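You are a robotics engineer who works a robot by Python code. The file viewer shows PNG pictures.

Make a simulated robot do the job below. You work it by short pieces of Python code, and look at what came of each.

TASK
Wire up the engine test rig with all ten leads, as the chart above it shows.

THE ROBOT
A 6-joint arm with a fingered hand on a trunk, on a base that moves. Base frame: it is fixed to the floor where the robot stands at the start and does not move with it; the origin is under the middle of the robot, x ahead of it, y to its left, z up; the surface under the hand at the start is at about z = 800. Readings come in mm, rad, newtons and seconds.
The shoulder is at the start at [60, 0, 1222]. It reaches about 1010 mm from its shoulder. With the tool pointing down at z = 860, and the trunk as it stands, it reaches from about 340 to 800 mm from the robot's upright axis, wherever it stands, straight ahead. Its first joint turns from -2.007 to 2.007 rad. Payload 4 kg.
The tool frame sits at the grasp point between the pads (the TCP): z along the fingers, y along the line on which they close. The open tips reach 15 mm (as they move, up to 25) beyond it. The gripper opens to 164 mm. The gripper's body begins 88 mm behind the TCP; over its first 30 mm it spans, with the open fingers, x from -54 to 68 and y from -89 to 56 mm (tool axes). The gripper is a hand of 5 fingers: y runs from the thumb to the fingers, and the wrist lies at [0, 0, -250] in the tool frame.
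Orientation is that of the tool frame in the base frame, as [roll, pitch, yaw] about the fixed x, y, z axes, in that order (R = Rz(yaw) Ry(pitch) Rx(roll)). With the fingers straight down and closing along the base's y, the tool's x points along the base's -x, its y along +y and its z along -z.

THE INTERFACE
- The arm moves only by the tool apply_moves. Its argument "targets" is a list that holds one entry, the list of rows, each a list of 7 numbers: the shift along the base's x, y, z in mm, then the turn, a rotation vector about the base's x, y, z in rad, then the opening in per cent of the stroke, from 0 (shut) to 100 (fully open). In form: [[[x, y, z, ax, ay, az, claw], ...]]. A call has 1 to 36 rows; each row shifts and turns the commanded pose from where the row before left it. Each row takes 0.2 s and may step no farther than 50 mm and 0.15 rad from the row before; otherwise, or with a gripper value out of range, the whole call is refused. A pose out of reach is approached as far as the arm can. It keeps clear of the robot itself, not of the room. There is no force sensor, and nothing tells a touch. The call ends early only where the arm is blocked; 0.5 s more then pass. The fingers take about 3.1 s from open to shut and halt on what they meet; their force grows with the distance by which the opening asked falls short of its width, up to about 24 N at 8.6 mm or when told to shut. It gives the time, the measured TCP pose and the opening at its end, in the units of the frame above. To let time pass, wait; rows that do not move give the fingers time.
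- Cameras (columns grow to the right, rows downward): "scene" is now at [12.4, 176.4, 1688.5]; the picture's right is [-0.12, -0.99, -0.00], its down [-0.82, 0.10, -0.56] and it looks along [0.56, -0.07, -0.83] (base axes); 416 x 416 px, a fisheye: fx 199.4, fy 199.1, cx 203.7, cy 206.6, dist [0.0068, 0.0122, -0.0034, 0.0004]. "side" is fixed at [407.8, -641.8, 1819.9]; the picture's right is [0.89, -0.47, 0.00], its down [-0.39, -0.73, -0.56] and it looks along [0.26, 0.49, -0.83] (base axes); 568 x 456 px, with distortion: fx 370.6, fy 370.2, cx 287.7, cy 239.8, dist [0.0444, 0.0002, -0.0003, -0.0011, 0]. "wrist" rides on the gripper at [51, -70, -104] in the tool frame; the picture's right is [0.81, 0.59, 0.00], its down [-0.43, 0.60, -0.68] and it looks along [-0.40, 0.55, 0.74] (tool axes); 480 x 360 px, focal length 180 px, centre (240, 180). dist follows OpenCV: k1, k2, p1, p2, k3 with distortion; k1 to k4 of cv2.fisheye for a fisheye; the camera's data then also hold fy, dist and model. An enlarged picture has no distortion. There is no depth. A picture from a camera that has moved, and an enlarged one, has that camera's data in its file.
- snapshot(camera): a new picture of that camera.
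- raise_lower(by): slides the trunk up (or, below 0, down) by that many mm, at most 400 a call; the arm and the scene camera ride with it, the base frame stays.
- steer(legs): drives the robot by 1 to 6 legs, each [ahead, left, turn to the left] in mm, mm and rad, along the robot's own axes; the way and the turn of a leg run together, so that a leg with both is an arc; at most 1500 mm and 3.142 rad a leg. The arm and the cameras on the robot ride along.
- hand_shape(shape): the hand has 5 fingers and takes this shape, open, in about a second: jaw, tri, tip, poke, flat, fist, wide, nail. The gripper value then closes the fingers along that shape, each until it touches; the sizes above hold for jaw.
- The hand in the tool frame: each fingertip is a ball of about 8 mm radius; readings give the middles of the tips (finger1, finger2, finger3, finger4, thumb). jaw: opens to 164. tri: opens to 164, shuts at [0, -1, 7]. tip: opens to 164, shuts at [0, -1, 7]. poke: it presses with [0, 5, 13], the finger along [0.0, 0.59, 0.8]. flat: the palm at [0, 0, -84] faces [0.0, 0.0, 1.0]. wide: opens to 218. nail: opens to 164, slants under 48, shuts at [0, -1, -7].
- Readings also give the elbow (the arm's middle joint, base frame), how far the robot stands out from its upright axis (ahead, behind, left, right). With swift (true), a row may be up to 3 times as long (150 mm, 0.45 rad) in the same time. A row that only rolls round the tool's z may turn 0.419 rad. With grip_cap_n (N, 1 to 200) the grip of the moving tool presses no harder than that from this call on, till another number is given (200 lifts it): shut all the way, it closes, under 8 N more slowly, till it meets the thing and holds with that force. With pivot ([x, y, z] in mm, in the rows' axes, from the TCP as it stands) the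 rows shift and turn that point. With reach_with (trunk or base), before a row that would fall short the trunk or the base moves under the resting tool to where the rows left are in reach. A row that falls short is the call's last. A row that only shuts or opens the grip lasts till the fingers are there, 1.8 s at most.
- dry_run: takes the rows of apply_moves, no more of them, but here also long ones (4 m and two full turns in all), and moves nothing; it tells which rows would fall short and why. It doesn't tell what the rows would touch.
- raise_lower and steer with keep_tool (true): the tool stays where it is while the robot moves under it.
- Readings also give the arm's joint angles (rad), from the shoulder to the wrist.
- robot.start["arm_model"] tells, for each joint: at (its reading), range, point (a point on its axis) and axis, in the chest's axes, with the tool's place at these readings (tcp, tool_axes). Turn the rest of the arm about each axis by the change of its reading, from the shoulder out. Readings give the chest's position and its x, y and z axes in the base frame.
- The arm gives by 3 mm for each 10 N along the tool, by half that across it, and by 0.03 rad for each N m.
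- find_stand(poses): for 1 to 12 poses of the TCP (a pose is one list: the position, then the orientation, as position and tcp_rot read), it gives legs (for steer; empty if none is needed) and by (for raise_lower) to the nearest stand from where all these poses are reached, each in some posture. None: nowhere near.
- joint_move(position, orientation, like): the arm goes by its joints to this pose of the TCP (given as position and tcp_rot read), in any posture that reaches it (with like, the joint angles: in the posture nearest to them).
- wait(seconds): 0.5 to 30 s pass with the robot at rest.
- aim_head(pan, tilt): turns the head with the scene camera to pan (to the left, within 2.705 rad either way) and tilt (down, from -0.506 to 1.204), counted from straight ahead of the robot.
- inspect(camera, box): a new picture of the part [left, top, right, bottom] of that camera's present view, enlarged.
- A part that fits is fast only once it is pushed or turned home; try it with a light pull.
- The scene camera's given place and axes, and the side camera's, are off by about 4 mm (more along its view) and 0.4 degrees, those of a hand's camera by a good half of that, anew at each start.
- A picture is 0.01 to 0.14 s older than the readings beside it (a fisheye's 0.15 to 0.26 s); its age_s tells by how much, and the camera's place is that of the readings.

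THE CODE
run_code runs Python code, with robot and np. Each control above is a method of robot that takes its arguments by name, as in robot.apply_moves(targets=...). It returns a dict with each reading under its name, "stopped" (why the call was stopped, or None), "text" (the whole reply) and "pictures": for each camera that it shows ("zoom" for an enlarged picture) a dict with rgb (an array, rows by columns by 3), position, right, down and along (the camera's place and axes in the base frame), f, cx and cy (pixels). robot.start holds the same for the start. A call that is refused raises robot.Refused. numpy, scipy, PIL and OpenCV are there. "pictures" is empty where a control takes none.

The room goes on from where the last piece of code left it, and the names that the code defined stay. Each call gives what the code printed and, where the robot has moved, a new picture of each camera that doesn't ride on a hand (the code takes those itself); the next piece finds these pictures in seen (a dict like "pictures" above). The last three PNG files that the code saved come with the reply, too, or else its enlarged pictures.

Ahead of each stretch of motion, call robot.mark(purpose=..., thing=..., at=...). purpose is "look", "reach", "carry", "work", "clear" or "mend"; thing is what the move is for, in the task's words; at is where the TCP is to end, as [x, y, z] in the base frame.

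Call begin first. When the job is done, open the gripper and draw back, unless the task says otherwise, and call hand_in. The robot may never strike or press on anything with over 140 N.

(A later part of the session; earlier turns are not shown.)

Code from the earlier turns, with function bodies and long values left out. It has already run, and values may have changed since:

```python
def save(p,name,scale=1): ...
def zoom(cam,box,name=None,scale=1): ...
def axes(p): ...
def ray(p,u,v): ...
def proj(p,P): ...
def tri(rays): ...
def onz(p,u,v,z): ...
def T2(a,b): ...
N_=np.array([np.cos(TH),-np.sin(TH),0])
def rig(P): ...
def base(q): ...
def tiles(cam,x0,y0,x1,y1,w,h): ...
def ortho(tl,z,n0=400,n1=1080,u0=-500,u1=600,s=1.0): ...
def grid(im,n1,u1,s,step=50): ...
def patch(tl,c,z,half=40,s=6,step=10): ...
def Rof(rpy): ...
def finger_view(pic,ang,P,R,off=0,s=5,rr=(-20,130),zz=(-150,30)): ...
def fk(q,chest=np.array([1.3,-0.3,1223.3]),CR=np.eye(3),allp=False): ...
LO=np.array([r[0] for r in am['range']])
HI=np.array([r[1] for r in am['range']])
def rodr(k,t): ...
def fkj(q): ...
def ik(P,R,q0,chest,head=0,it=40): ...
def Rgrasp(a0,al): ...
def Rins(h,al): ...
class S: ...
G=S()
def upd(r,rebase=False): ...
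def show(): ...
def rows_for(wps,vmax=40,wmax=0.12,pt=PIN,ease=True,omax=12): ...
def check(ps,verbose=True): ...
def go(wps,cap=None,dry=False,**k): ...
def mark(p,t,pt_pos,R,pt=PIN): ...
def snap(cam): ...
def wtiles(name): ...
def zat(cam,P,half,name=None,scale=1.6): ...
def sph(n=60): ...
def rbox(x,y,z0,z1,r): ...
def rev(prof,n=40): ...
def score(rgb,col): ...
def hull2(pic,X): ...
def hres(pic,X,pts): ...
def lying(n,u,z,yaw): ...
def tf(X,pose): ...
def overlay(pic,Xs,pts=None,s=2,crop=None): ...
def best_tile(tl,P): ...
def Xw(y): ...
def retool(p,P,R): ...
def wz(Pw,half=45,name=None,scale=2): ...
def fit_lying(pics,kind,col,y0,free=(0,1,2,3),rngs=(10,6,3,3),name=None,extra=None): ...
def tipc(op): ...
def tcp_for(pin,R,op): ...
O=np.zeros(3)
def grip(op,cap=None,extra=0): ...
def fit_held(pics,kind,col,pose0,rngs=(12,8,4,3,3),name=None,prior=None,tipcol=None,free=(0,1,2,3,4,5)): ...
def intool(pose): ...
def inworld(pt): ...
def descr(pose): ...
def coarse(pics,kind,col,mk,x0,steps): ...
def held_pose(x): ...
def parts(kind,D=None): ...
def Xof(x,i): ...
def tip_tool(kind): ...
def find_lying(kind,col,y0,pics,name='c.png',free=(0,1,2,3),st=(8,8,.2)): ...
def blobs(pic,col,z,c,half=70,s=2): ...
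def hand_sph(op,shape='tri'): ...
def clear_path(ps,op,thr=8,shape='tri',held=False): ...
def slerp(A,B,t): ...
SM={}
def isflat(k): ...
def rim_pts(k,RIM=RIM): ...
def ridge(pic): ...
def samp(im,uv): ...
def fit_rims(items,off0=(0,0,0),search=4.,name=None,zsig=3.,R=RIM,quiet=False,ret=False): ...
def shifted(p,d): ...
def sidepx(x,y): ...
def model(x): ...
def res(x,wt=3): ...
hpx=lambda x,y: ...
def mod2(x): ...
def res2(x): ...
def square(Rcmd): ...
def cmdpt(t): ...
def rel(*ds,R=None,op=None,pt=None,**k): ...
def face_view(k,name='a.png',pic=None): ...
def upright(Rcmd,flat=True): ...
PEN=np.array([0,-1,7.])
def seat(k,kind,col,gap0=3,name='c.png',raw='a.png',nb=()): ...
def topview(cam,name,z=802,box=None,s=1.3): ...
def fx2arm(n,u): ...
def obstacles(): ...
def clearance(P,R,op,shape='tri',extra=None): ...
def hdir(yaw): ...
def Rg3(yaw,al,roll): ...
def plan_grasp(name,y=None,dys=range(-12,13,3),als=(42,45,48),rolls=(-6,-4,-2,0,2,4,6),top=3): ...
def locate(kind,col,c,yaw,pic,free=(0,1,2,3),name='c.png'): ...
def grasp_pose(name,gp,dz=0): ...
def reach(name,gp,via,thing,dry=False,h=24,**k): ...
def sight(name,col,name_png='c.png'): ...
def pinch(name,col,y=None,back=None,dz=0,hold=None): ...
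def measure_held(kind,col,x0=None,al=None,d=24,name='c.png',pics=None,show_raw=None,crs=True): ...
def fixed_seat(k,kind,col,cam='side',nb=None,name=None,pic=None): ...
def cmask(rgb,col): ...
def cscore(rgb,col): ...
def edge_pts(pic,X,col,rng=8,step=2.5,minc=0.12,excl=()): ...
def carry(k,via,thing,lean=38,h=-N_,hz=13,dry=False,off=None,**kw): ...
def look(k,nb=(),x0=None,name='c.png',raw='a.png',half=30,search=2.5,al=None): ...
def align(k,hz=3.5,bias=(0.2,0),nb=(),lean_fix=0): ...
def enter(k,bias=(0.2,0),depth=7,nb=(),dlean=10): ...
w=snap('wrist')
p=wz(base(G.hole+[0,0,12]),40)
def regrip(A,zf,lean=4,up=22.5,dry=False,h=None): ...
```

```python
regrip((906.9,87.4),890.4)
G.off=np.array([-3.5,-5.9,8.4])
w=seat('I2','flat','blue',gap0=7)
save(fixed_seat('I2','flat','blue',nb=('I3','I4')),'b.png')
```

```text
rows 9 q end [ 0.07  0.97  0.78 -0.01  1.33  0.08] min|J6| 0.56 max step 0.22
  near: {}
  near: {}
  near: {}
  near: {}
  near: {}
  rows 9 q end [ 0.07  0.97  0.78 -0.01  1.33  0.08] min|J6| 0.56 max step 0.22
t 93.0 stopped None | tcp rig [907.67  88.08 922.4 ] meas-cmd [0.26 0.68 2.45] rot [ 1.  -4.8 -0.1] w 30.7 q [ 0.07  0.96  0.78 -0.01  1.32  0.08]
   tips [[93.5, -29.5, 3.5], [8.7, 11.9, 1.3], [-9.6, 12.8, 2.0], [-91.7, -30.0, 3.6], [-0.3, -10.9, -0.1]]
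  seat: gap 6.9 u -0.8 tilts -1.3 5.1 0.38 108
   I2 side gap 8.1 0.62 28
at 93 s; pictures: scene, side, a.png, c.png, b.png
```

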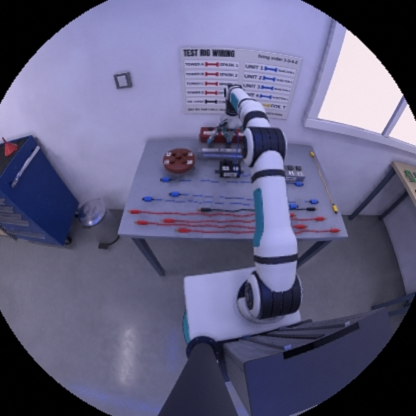

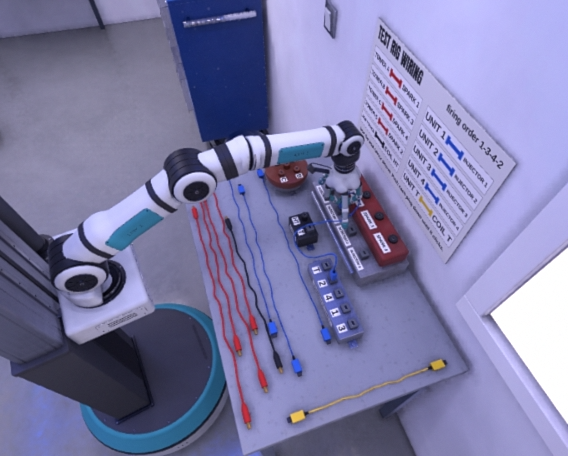

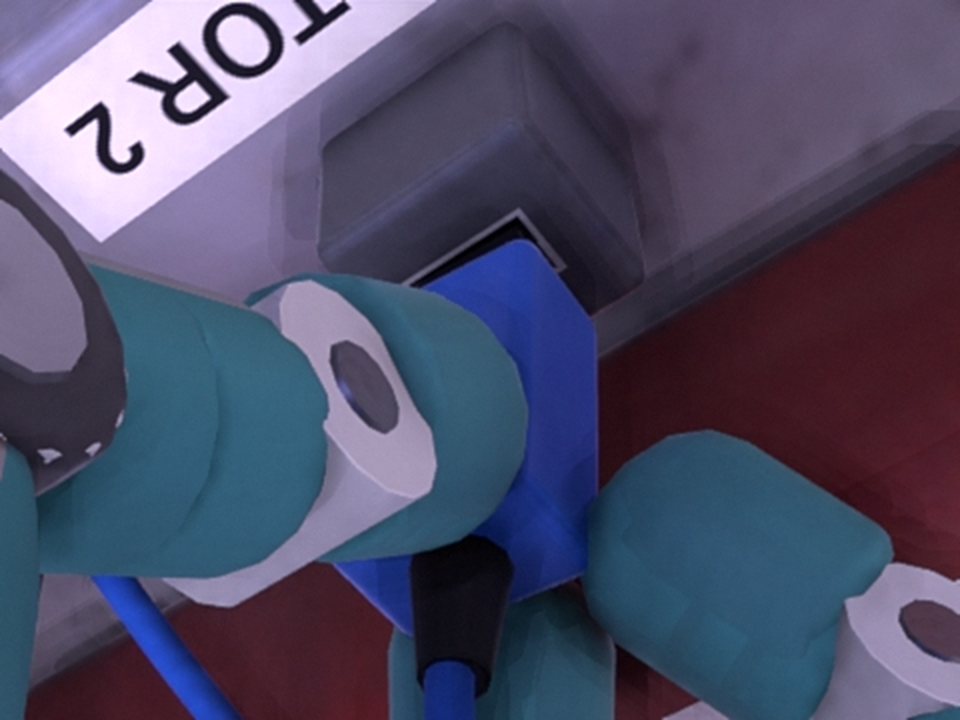

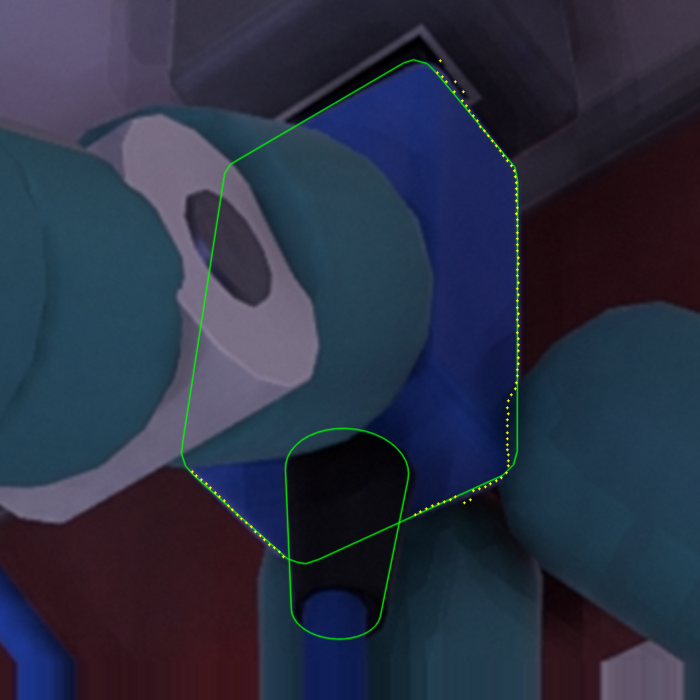

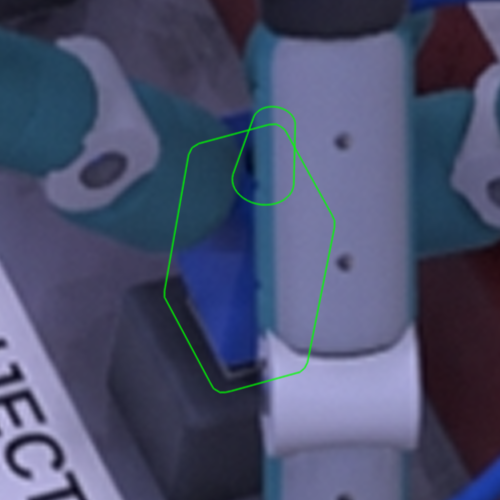

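```python
r=robot.snapshot(camera='wrist'); print({k:v for k,v in r.items() if k not in('pictures',)}); print(G.r['text'])
save(r['pictures']['wrist'],'a.png',2); zat('side',base(SM['I2']+[0,0,45]),45,'b.png')
```

```text
{'stopped': None, 'text': 'taken', 'taken': ''}
t: 93.0
position: [910.4, -52.8, 922.4]
tcp_rot: [3.067, -0.001, 1.416]
gripper_width: 30.7
shape: tri
fingertips: [[93.5, -29.5, 3.5], [8.7, 11.9, 1.3], [-9.6, 12.8, 2.0], [-91.7, -30.0, 3.6], [-0.3, -10.9, -0.1]]
joint angles: [0.07, 0.962, 0.0, 0.782, -0.005, 1.321, 0.084]
elbow: [486.1, -20.7, 1203.4]
joints allow a turn about the tool's z of: [2.793, -2.967]
trunk travel left (down, up): [-560.0, 430.0]
robot x, y, heading: [114.9, 3.9, -0.002]
stands out: [853.0, 313.0, 308.0, 308.0]
chest position: [116.6, -0.2, 1032.8]
chest axes: [[1.0, -0.0013, -0.0022], [0.0013, 1.0, -0.0007], [0.0022, 0.0007, 1.0]]
head pan, tilt: [-0.124, 0.974]
at 93 s; pictures: a.png, b.png
```

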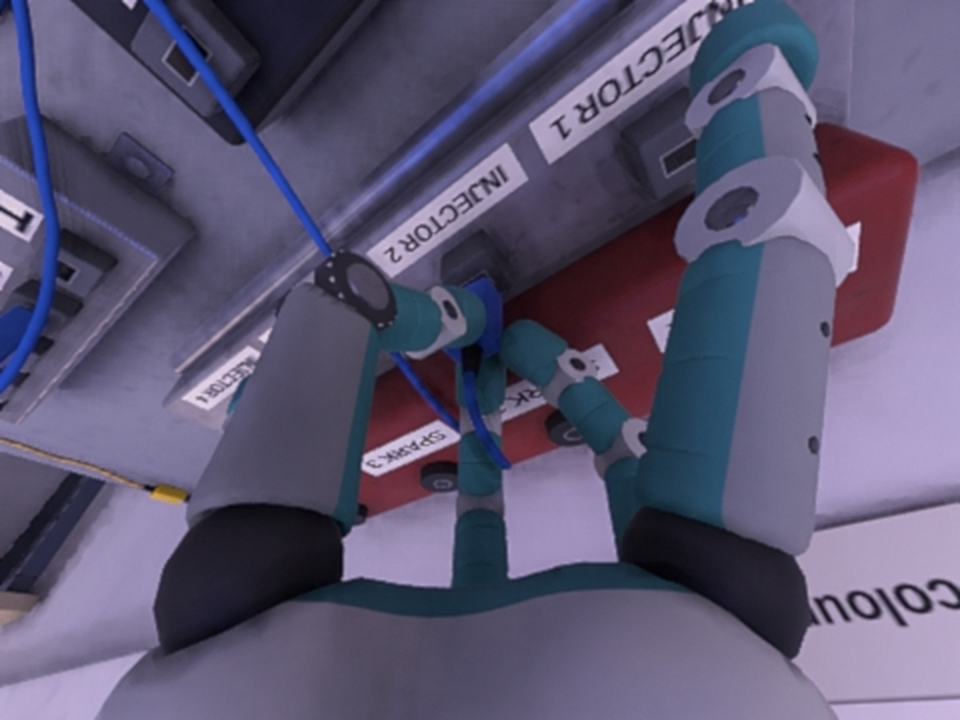

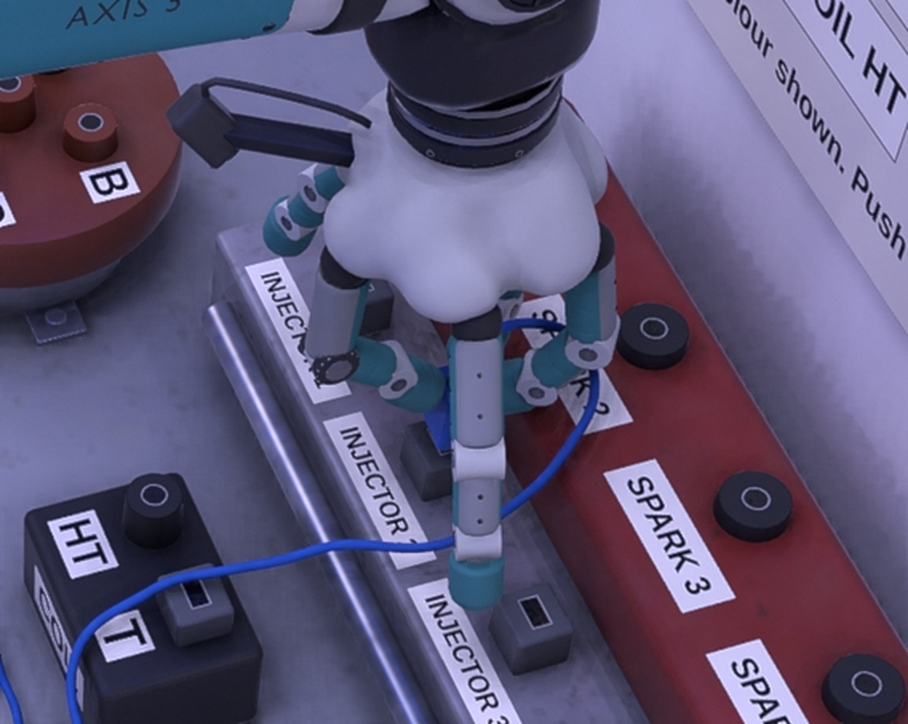

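```python
for t,P,R,cP,cR,tips,q in G.log[-30:]:
    print(round(t,1),tips.tolist())
```

```text
29.3 [[92.8, -29.8, 3.9], [15.9, 9.3, 3.5], [-14.4, 9.0, 4.3], [-95.4, -31.4, 3.4], [0.4, -6.7, -1.1]]
34.0 [[111.8, -36.6, -11.5], [15.3, 17.4, 6.8], [-15.2, 17.8, 5.5], [-110.3, -36.5, -8.2], [0.1, -22.6, 7.0]]
36.1 [[103.4, -33.4, -3.5], [8.8, -2.9, -5.1], [-13.2, 9.9, 4.2], [-102.4, -33.1, -2.0], [0.6, 11.9, -9.3]]
43.3 [[89.2, -29.3, 4.9], [10.3, -2.5, -4.2], [-13.2, 9.9, 4.2], [-90.2, -29.0, 4.4], [-0.1, 12.6, -7.6]]
45.0 [[100.9, -33.4, -1.1], [0.5, -12.7, 1.2], [-3.1, -5.6, 5.9], [-100.4, -32.9, -1.6], [0.1, -39.8, 4.1]]
48.6 [[112.3, -36.8, -11.3], [21.5, 29.9, 6.0], [-22.0, 31.4, 6.1], [-110.9, -36.4, -8.7], [0.2, -38.1, 6.4]]
50.1 [[112.3, -36.8, -11.3], [21.7, 29.5, 6.4], [-21.9, 27.5, 6.2], [-110.9, -36.4, -8.7], [0.2, -38.1, 6.4]]
51.9 [[112.4, -36.8, -9.8], [17.4, 22.4, 7.3], [-16.6, 20.4, 7.4], [-110.1, -35.0, -8.1], [0.4, -24.9, 6.0]]
57.1 [[113.0, -37.5, -11.7], [16.5, 21.1, 6.8], [-16.5, 21.8, 7.3], [-108.6, -35.5, -7.0], [0.3, -24.9, 6.8]]
58.4 [[113.0, -37.5, -11.7], [15.8, 20.5, 5.9], [-14.9, 21.2, 6.4], [-108.6, -35.5, -7.0], [0.3, -24.9, 6.8]]
59.2 [[113.0, -37.5, -11.7], [16.4, 21.2, 6.4], [-14.9, 21.2, 6.4], [-108.6, -35.5, -7.0], [0.3, -24.9, 6.8]]
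60.2 [[113.0, -37.5, -11.7], [16.0, 22.7, 6.8], [-15.5, 23.2, 7.5], [-108.6, -35.5, -7.0], [0.3, -24.9, 6.8]]
61.1 [[113.0, -37.5, -11.7], [14.9, 20.0, 4.8], [-15.6, 20.1, 5.4], [-108.6, -35.5, -7.0], [0.3, -24.9, 6.8]]
61.9 [[113.0, -37.5, -11.7], [14.8, 18.8, 5.9], [-15.7, 19.7, 5.9], [-108.6, -35.5, -7.0], [0.3, -24.9, 6.8]]
62.9 [[113.0, -37.5, -11.7], [16.0, 21.7, 7.3], [-14.4, 21.1, 6.9], [-108.6, -35.5, -7.0], [0.3, -24.9, 6.8]]
64.2 [[113.0, -37.5, -11.7], [14.7, 22.1, 7.3], [-14.9, 21.9, 6.0], [-108.6, -35.5, -7.0], [0.3, -24.9, 6.8]]
65.4 [[113.0, -37.5, -11.7], [15.1, 20.2, 5.8], [-14.5, 20.7, 5.9], [-108.6, -35.5, -7.0], [0.3, -24.9, 6.8]]
67.3 [[113.0, -37.5, -11.7], [17.7, 28.1, 6.7], [-19.2, 26.9, 6.2], [-108.6, -35.5, -7.0], [-0.5, -32.8, 6.9]]
70.5 [[94.1, -29.7, 3.2], [6.9, 11.5, 5.9], [-6.8, 12.4, 6.9], [-97.2, -31.5, 1.1], [-0.2, -11.4, 4.8]]
71.6 [[88.6, -28.8, 5.1], [6.9, 11.5, 5.9], [-6.8, 12.4, 6.9], [-92.6, -29.4, 4.1], [-0.1, -10.6, 5.5]]
72.4 [[88.6, -28.8, 5.1], [6.7, 12.6, 6.2], [-6.8, 12.4, 6.9], [-92.6, -29.4, 4.1], [-0.1, -10.6, 5.5]]
73.6 [[113.6, -37.0, -11.6], [21.4, 28.8, 6.2], [-21.4, 28.4, 6.7], [-112.1, -37.2, -11.5], [0.9, -35.8, 5.8]]
74.7 [[113.6, -37.0, -11.6], [21.4, 28.8, 6.2], [-21.4, 28.4, 6.7], [-112.1, -37.2, -11.5], [0.9, -35.8, 5.8]]
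79.6 [[113.6, -37.0, -11.6], [22.1, 30.0, 5.8], [-22.0, 29.7, 6.8], [-113.2, -36.6, -10.4], [0.2, -36.5, 5.9]]
81.8 [[112.0, -37.2, -10.2], [17.9, 21.4, 7.9], [-18.2, 18.4, 7.4], [-111.2, -35.5, -8.7], [0.5, -25.1, 6.5]]
83.3 [[112.8, -36.5, -11.5], [15.2, 21.2, 7.1], [-15.7, 22.6, 7.1], [-112.1, -37.4, -11.7], [-0.2, -24.4, 5.6]]
87.7 [[112.7, -36.7, -10.8], [15.2, 21.2, 7.1], [-14.5, 21.2, 6.1], [-112.1, -37.4, -11.7], [-0.2, -24.4, 5.6]]
88.9 [[112.7, -36.7, -10.8], [16.0, 21.9, 6.9], [-14.5, 21.2, 6.1], [-112.1, -37.4, -11.7], [-0.2, -24.4, 5.6]]
90.4 [[112.7, -36.7, -10.8], [15.0, 21.3, 7.5], [-16.3, 22.0, 6.9], [-112.1, -37.4, -11.7], [-0.2, -24.4, 5.6]]
93.0 [[93.5, -29.5, 3.5], [8.7, 11.9, 1.3], [-9.6, 12.8, 2.0], [-91.7, -30.0, 3.6], [-0.3, -10.9, -0.1]]
at 93 s; pictures: none, as the robot has not moved
```

```python
rel([0,0,-5],[0,0,-5],[0,0,-4],pt=PEN,vmax=5,ease=False)
w=seat('I2','flat','blue',gap0=3)
zat('side',base(SM['I2']+[0,0,25]),25,'b.png')
```

```text
rows 3 q end [ 0.07  0.98  0.79 -0.01  1.3   0.09] min|J6| 1.3 max step 0.01
t 94.0 stopped None | tcp rig [908.65  88.94 912.6 ] meas-cmd [1.24 1.54 6.65] rot [ 1.  -4.8  1.9] w 31.1 q [ 0.07  0.98  0.78 -0.01  1.31  0.08]
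   tips [[91.6, -28.9, 5.1], [8.7, 11.9, 1.3], [-6.7, 11.9, 1.4], [-90.7, -28.4, 5.5], [0.3, -10.1, -1.2]]
  seat: gap -5.4 u -1.8 tilts -1.0 3.5 0.51 124
at 94 s; pictures: scene, side, a.png, c.png, b.png
```

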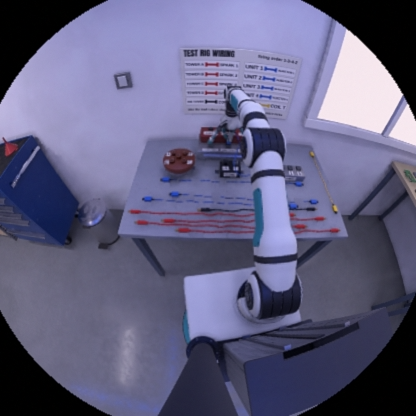

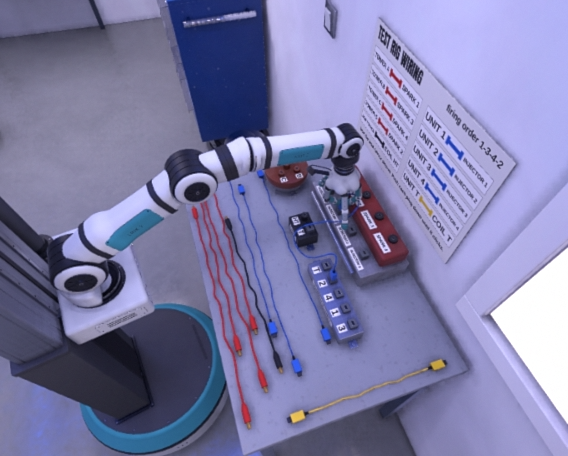

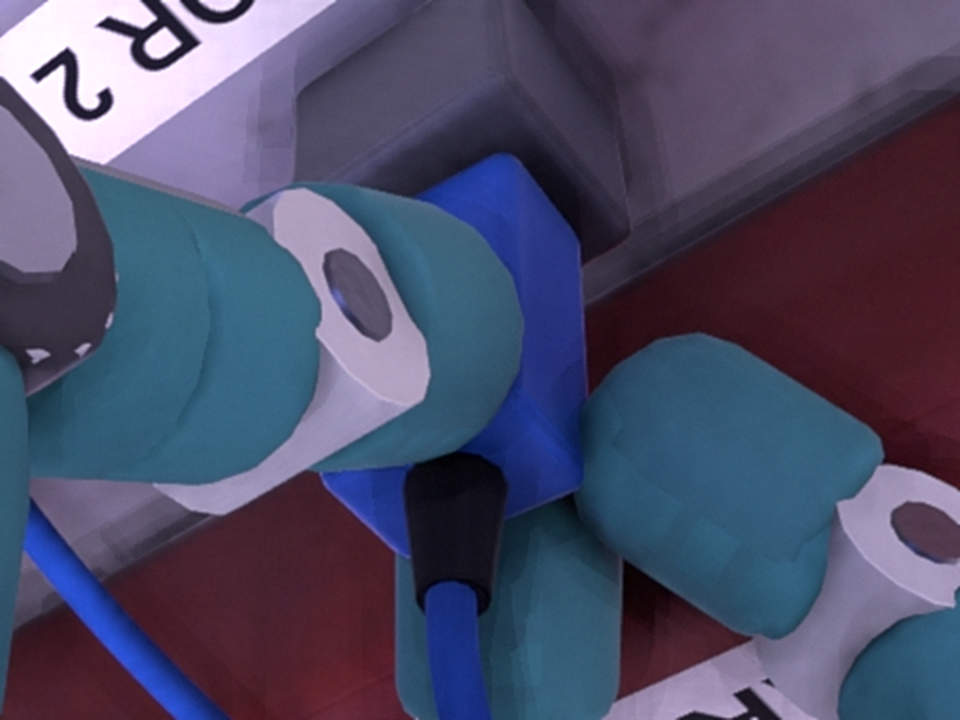

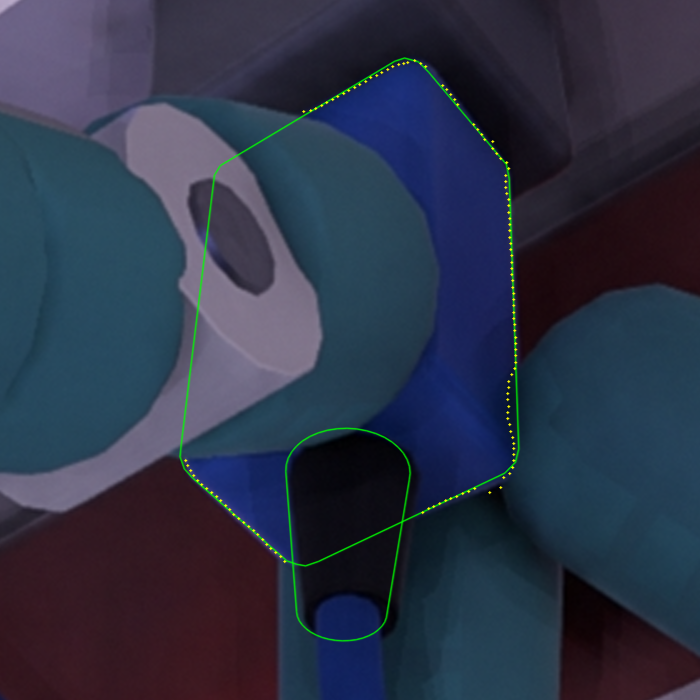

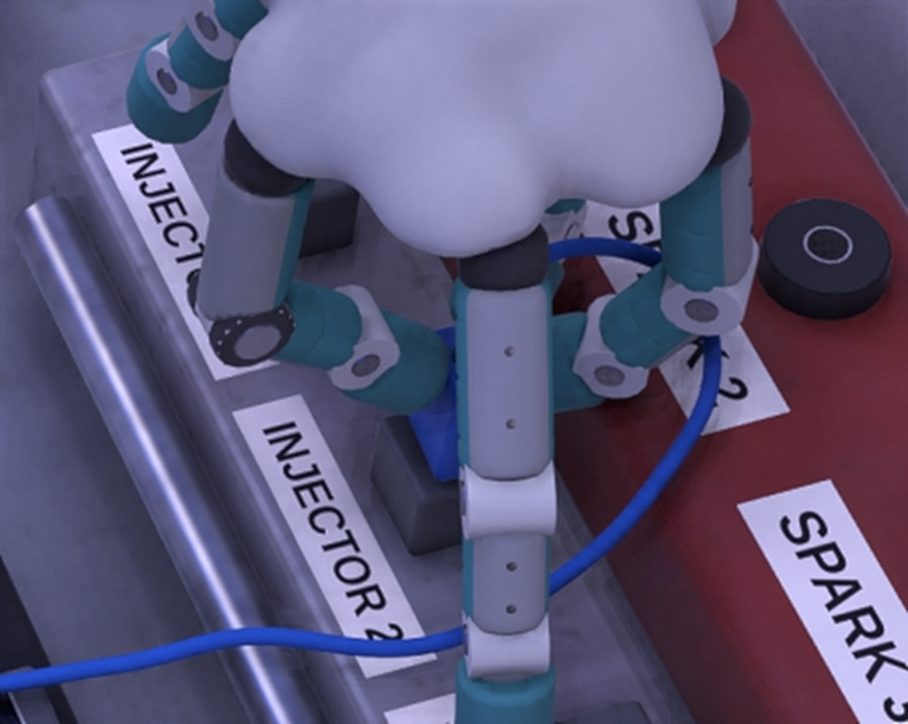

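```python
BOX=[200,110,280,170]
A1=zoom('wrist',BOX); S1=zat('side',base(SM['I2']+[0,0,5]),14)
rel([0,0,-3],[0,0,-3],pt=PEN,vmax=5,ease=False)
A2=zoom('wrist',BOX); S2=zat('side',base(SM['I2']+[0,0,5]),14)
br=lambda p,k=1.6:np.clip(p['rgb']*k,0,255).astype(np.uint8)
save(np.hstack([br(A1),br(A2)]),'a.png',1.8); save(np.hstack([br(S1),br(S2)]),'b.png',1.5)
```

```text
rows 2 q end [ 0.07  0.99  0.79 -0.01  1.29  0.08] min|J6| 1.29 max step 0.01
t 94.7 stopped None | tcp rig [908.03  90.26 912.5 ] meas-cmd [ 0.63  2.86 12.55] rot [ 3.  -7.8  4.9] w 32.0 q [ 0.07  0.98  0.78 -0.    1.3   0.08]
   tips [[91.6, -28.9, 5.1], [8.7, 11.9, 1.3], [-6.7, 11.9, 1.4], [-90.7, -28.4, 5.5], [0.3, -10.1, -1.2]]
at 95 s; pictures: scene, side, a.png, b.png
```

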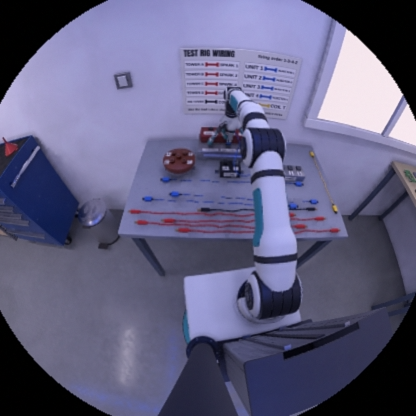

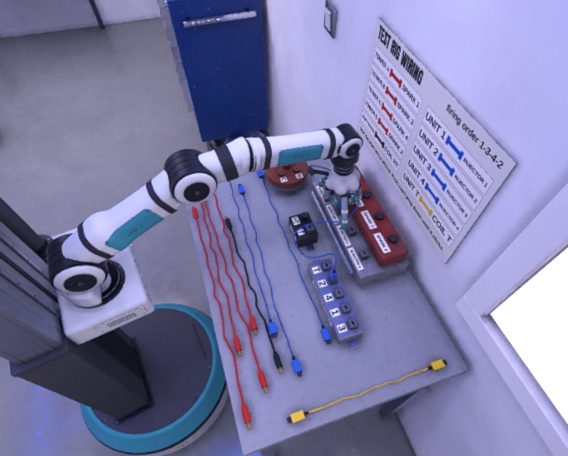

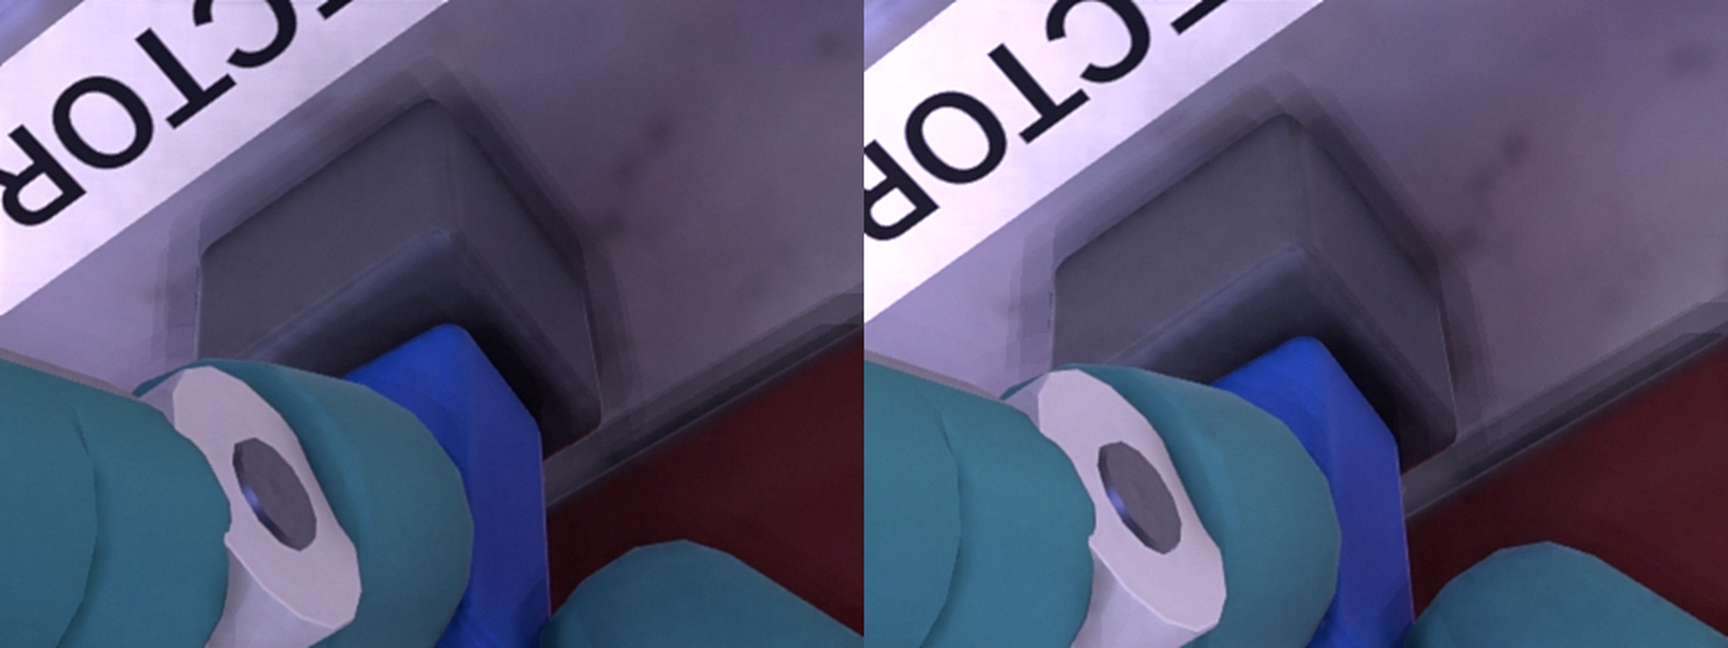

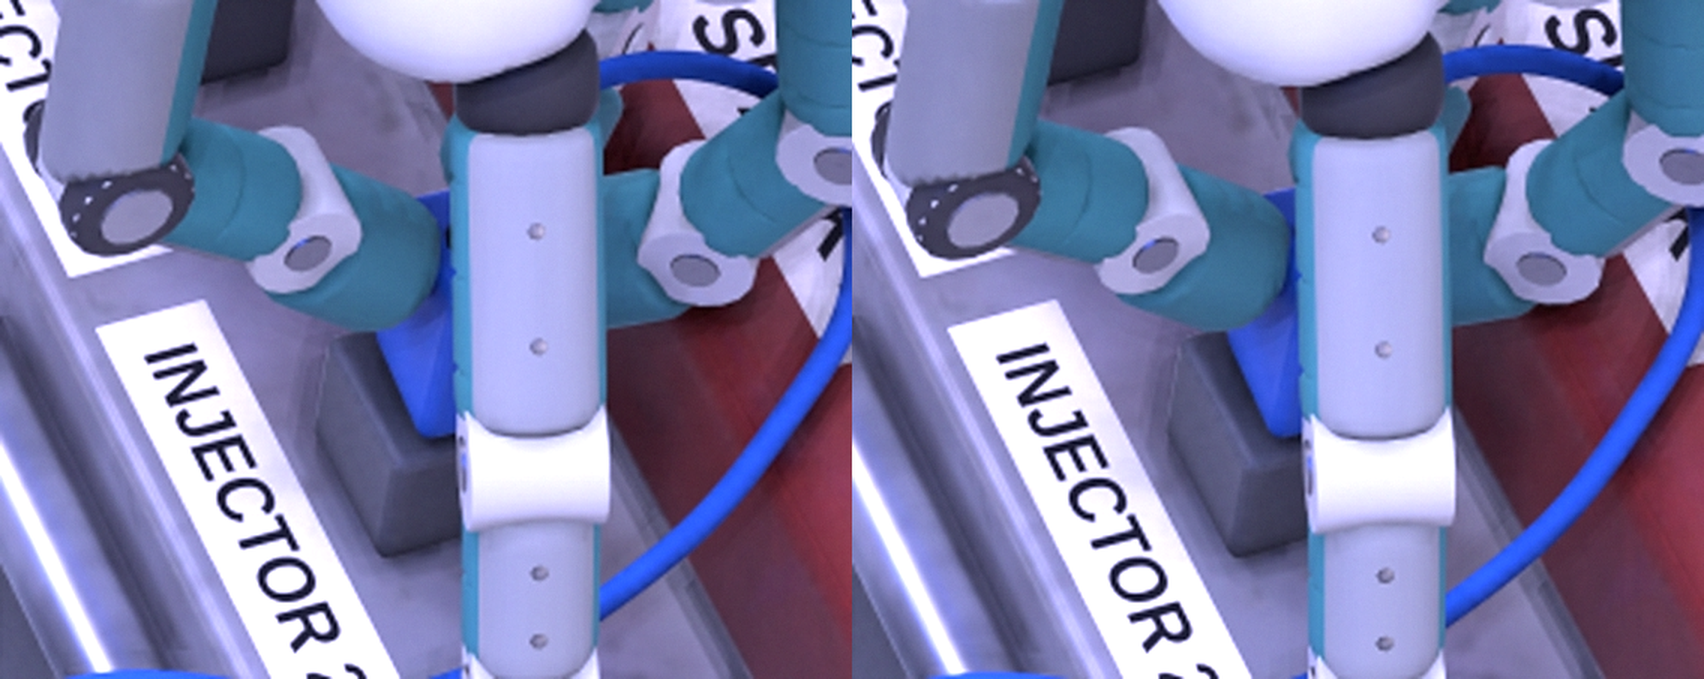

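```python
rel([0,0,7],[0,0,6.8],pt=PEN,vmax=7,ease=False)
A3=zoom('wrist',BOX); S3=zat('side',base(SM['I2']+[0,0,5]),14)
save(np.hstack([br(A1),br(A3)]),'a.png',1.8); save(np.hstack([br(S1),br(S3)]),'b.png',1.5)
w=seat('I2','flat','blue',gap0=2,raw=None,nb=('I1',))
```

```text
rows 2 q end [ 0.07  0.99  0.77 -0.01  1.32  0.08] min|J6| 1.31 max step 0.01
t 95.4 stopped None | tcp rig [907.65  90.81 913.3 ] meas-cmd [ 0.24  3.41 -0.45] rot [1.  1.2 1.9] w 30.6 q [ 0.07  0.97  0.78 -0.    1.32  0.08]
   tips [[91.6, -28.9, 5.1], [10.0, 12.5, 2.1], [-6.9, 13.4, 1.5], [-90.7, -28.4, 5.5], [-0.1, -11.4, 0.3]]
  rims: shift [-1.58 -7.78  8.46] res 0.08 [('I1', 26)]
  seat: gap -1.2 u -1.0 tilts 0.8 4.9 0.51 127
at 95 s; pictures: scene, side, a.png, b.png, c.png
```

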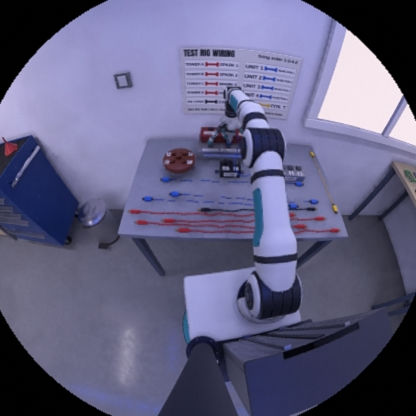

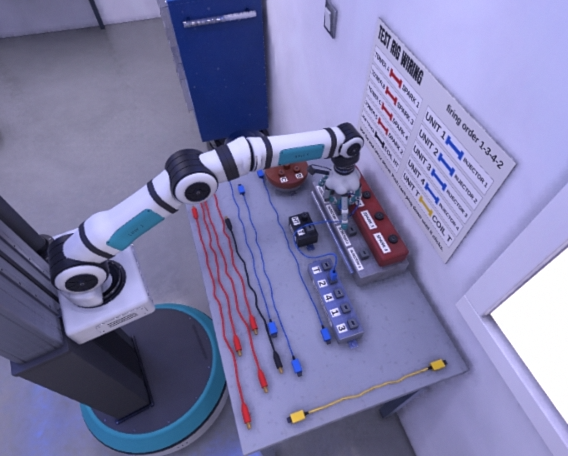

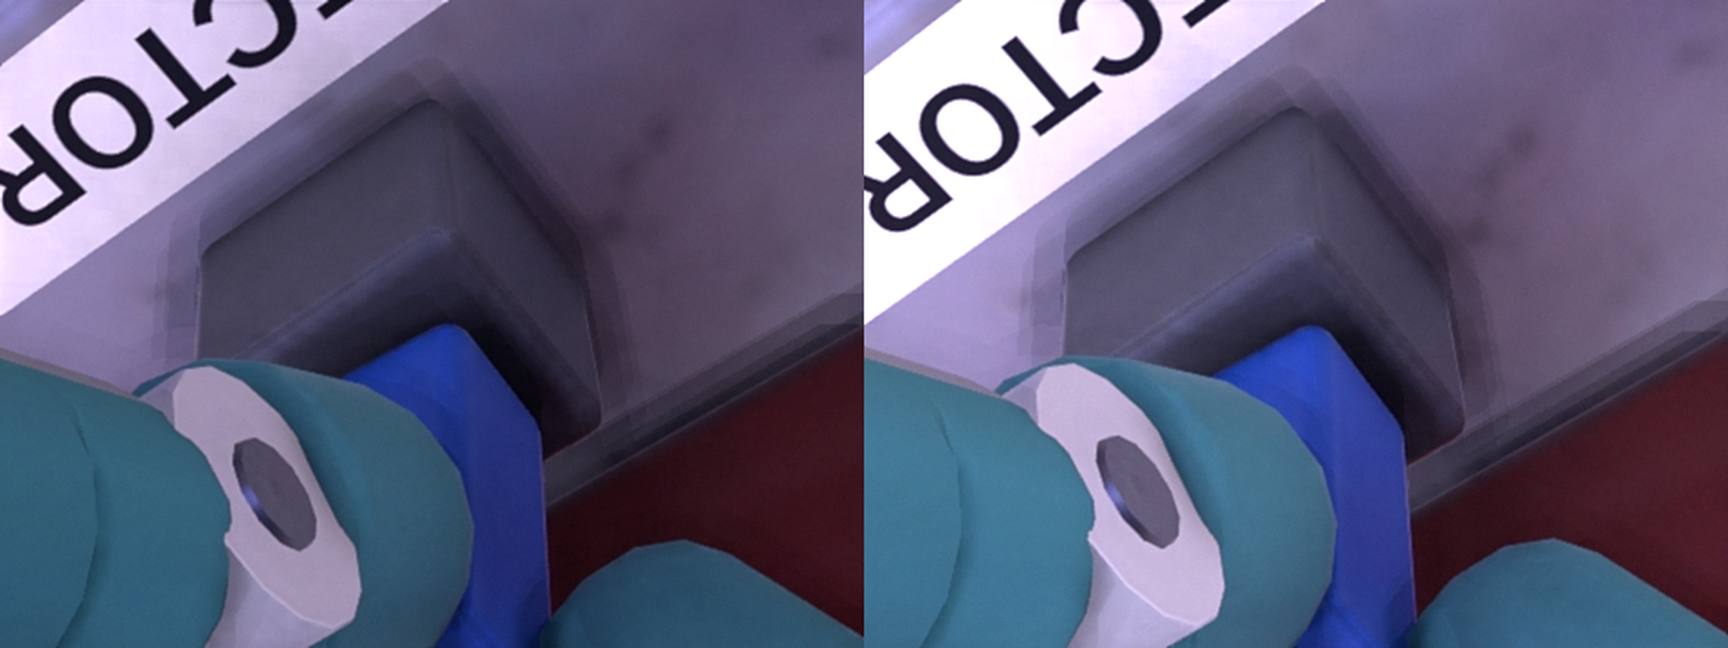

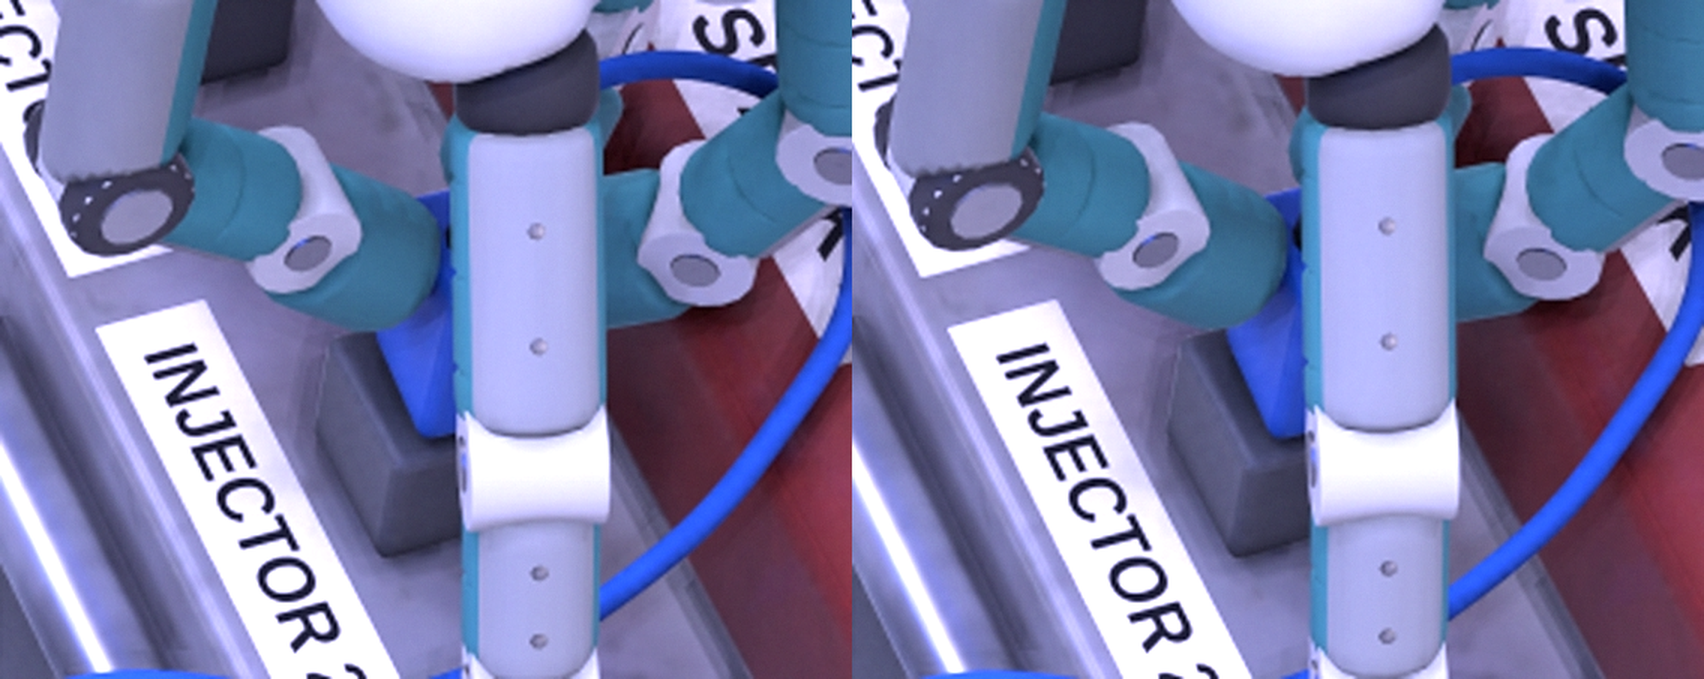

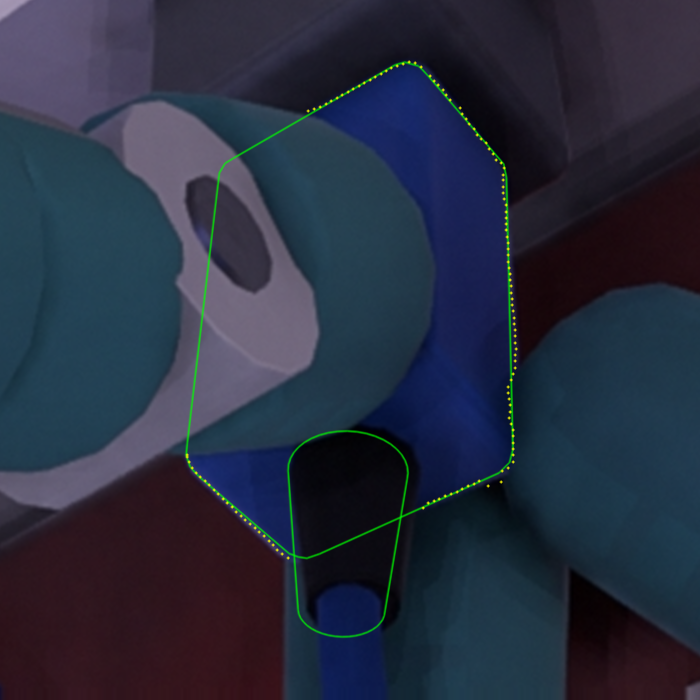

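```python
def release(k,name,to=(-25,0,75),op=56,R=None,mid=42):
    R0=G.cR; R=R0 if R is None else R; p=G.cP+R0@PEN
    wp=[(p,R0,20),(p+[0,0,1.5],R0,32),(p+[0,0,14],R0,mid),(p+[0,0,38],slerp(R0,R,.2),op-4),(p+base(to),R,op)]
    mark('clear',G.thing,p+base(to),R,PEN); G.plugged[k]=name; go(wp,pt=PEN,vmax=24,omax=11,ease=False)
release('I2','b2',to=(-15,-12,80),R=Rins(-N_,8))
tl=topview('side','a.png')
save(np.hstack([fixed_seat('I2','flat','blue',nb=('I3','I4')),fixed_seat('U2','flat','blue',nb=('UT','U4'))]),'b.png'); save(snap('wrist'),'c.png',2)
print(LO,HI)
```

```text
rows 7 q end [ 0.09  0.79  0.91 -0.01  1.31  0.07] min|J6| 1.31 max step 0.1
t 97.3 stopped None | tcp rig [892.45  74.67 994.1 ] meas-cmd [ 0.53 -0.73  0.33] rot [ 2.  -1.   2.9] w 53.8 q [ 0.08  0.79  0.91 -0.01  1.3   0.07]
   tips [[111.5, -36.3, -11.4], [21.1, 28.3, 7.0], [-21.9, 29.6, 6.5], [-112.2, -36.1, -11.1], [0.4, -36.1, 6.8]]
   I2 side gap 1.3 1.1 57
   U2 side gap 2.8 0.32 106
[-1.95 -0.31  0.    0.03 -2.86 -1.41 -3.  ] [1.95 2.71 0.   2.57 2.86 1.41 3.  ]
at 97 s; pictures: scene, side, a.png, b.png, c.png
```

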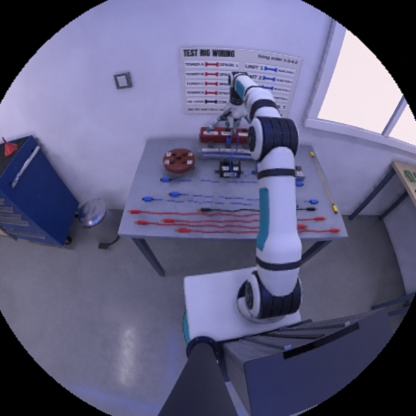

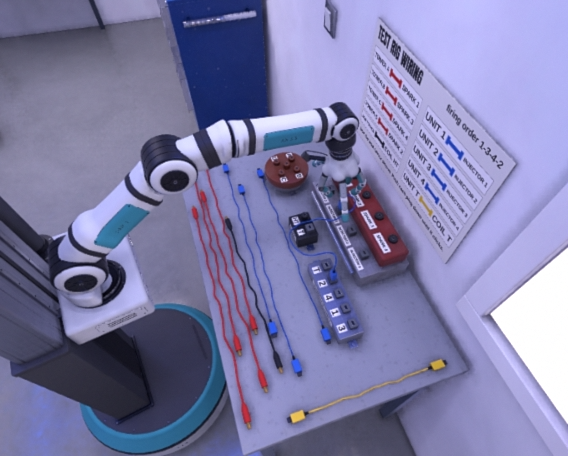

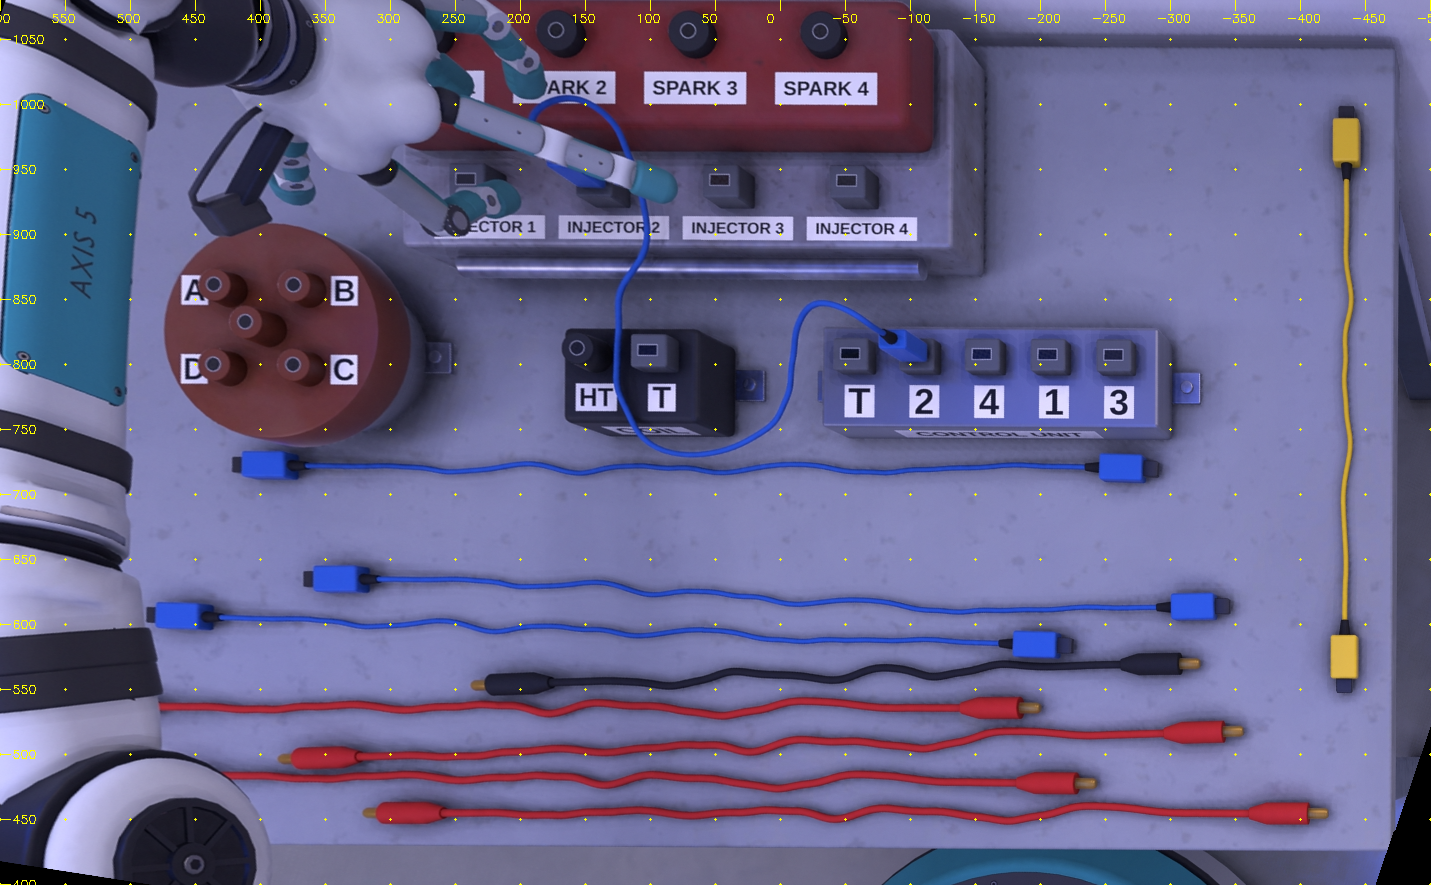

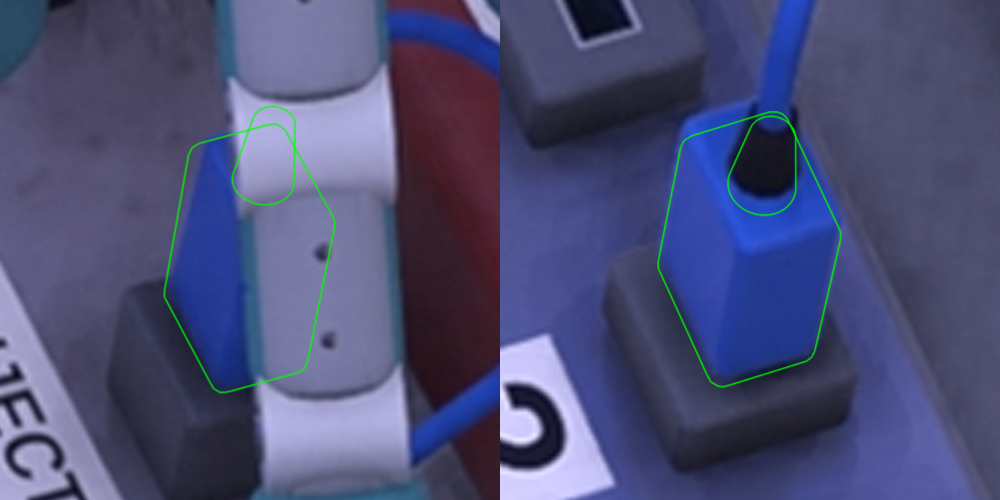

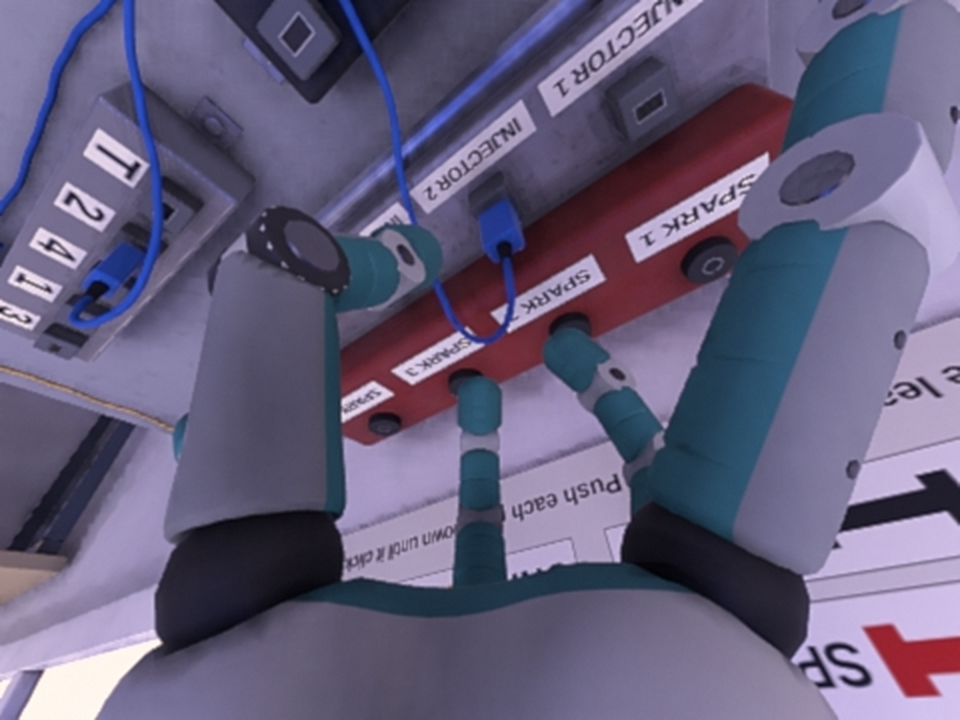

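```python
G.thing='blue lead into UNIT 2'; G.h=-N_; G.kind,G.col='flat','blue'
R=Rins(-N_,5); A=SM['U2']+[-2,-4.2,6.6]
mark('mend',G.thing,base(A+[0,0,25]),R,PEN)
go([(base([850,-20,990]),R,54),(base(A+[2,8,112]),R,54),(base(A+[0,0,88]),R,54)],pt=PEN)
save(snap('wrist'),'a.png',2); zat('side',base(SM['U2']+[0,0,60]),45,'b.png')
G.off=np.array([-2,-4.2,6.6]); w=seat('U2','flat','blue',gap0=2.5,raw=None,nb=('UT','U4'))
```

```text
rows 8 q end [ 0.41  0.58  1.36  0.02  1.12 -0.27] min|J6| 1.12 max step 0.1
t 100.0 stopped None | tcp rig [ 791.24 -127.84  948.4 ] meas-cmd [-1.75  0.81 -0.56] rot [-0.   3.7  4.9] w 53.5 q [ 0.41  0.58  1.36  0.02  1.12 -0.27]
   tips [[111.5, -36.3, -11.4], [21.6, 28.8, 7.7], [-20.7, 28.3, 7.1], [-112.2, -36.1, -11.1], [-0.4, -34.6, 7.6]]
  rims: shift [ 2.35 -4.78  0.73] res 0.93 [('UT', 48), ('U4', 4)]
  seat: gap 6.6 u 0.3 tilts -1.0 -1.5 0.23 146
at 100 s; pictures: scene, side, a.png, b.png, c.png
```

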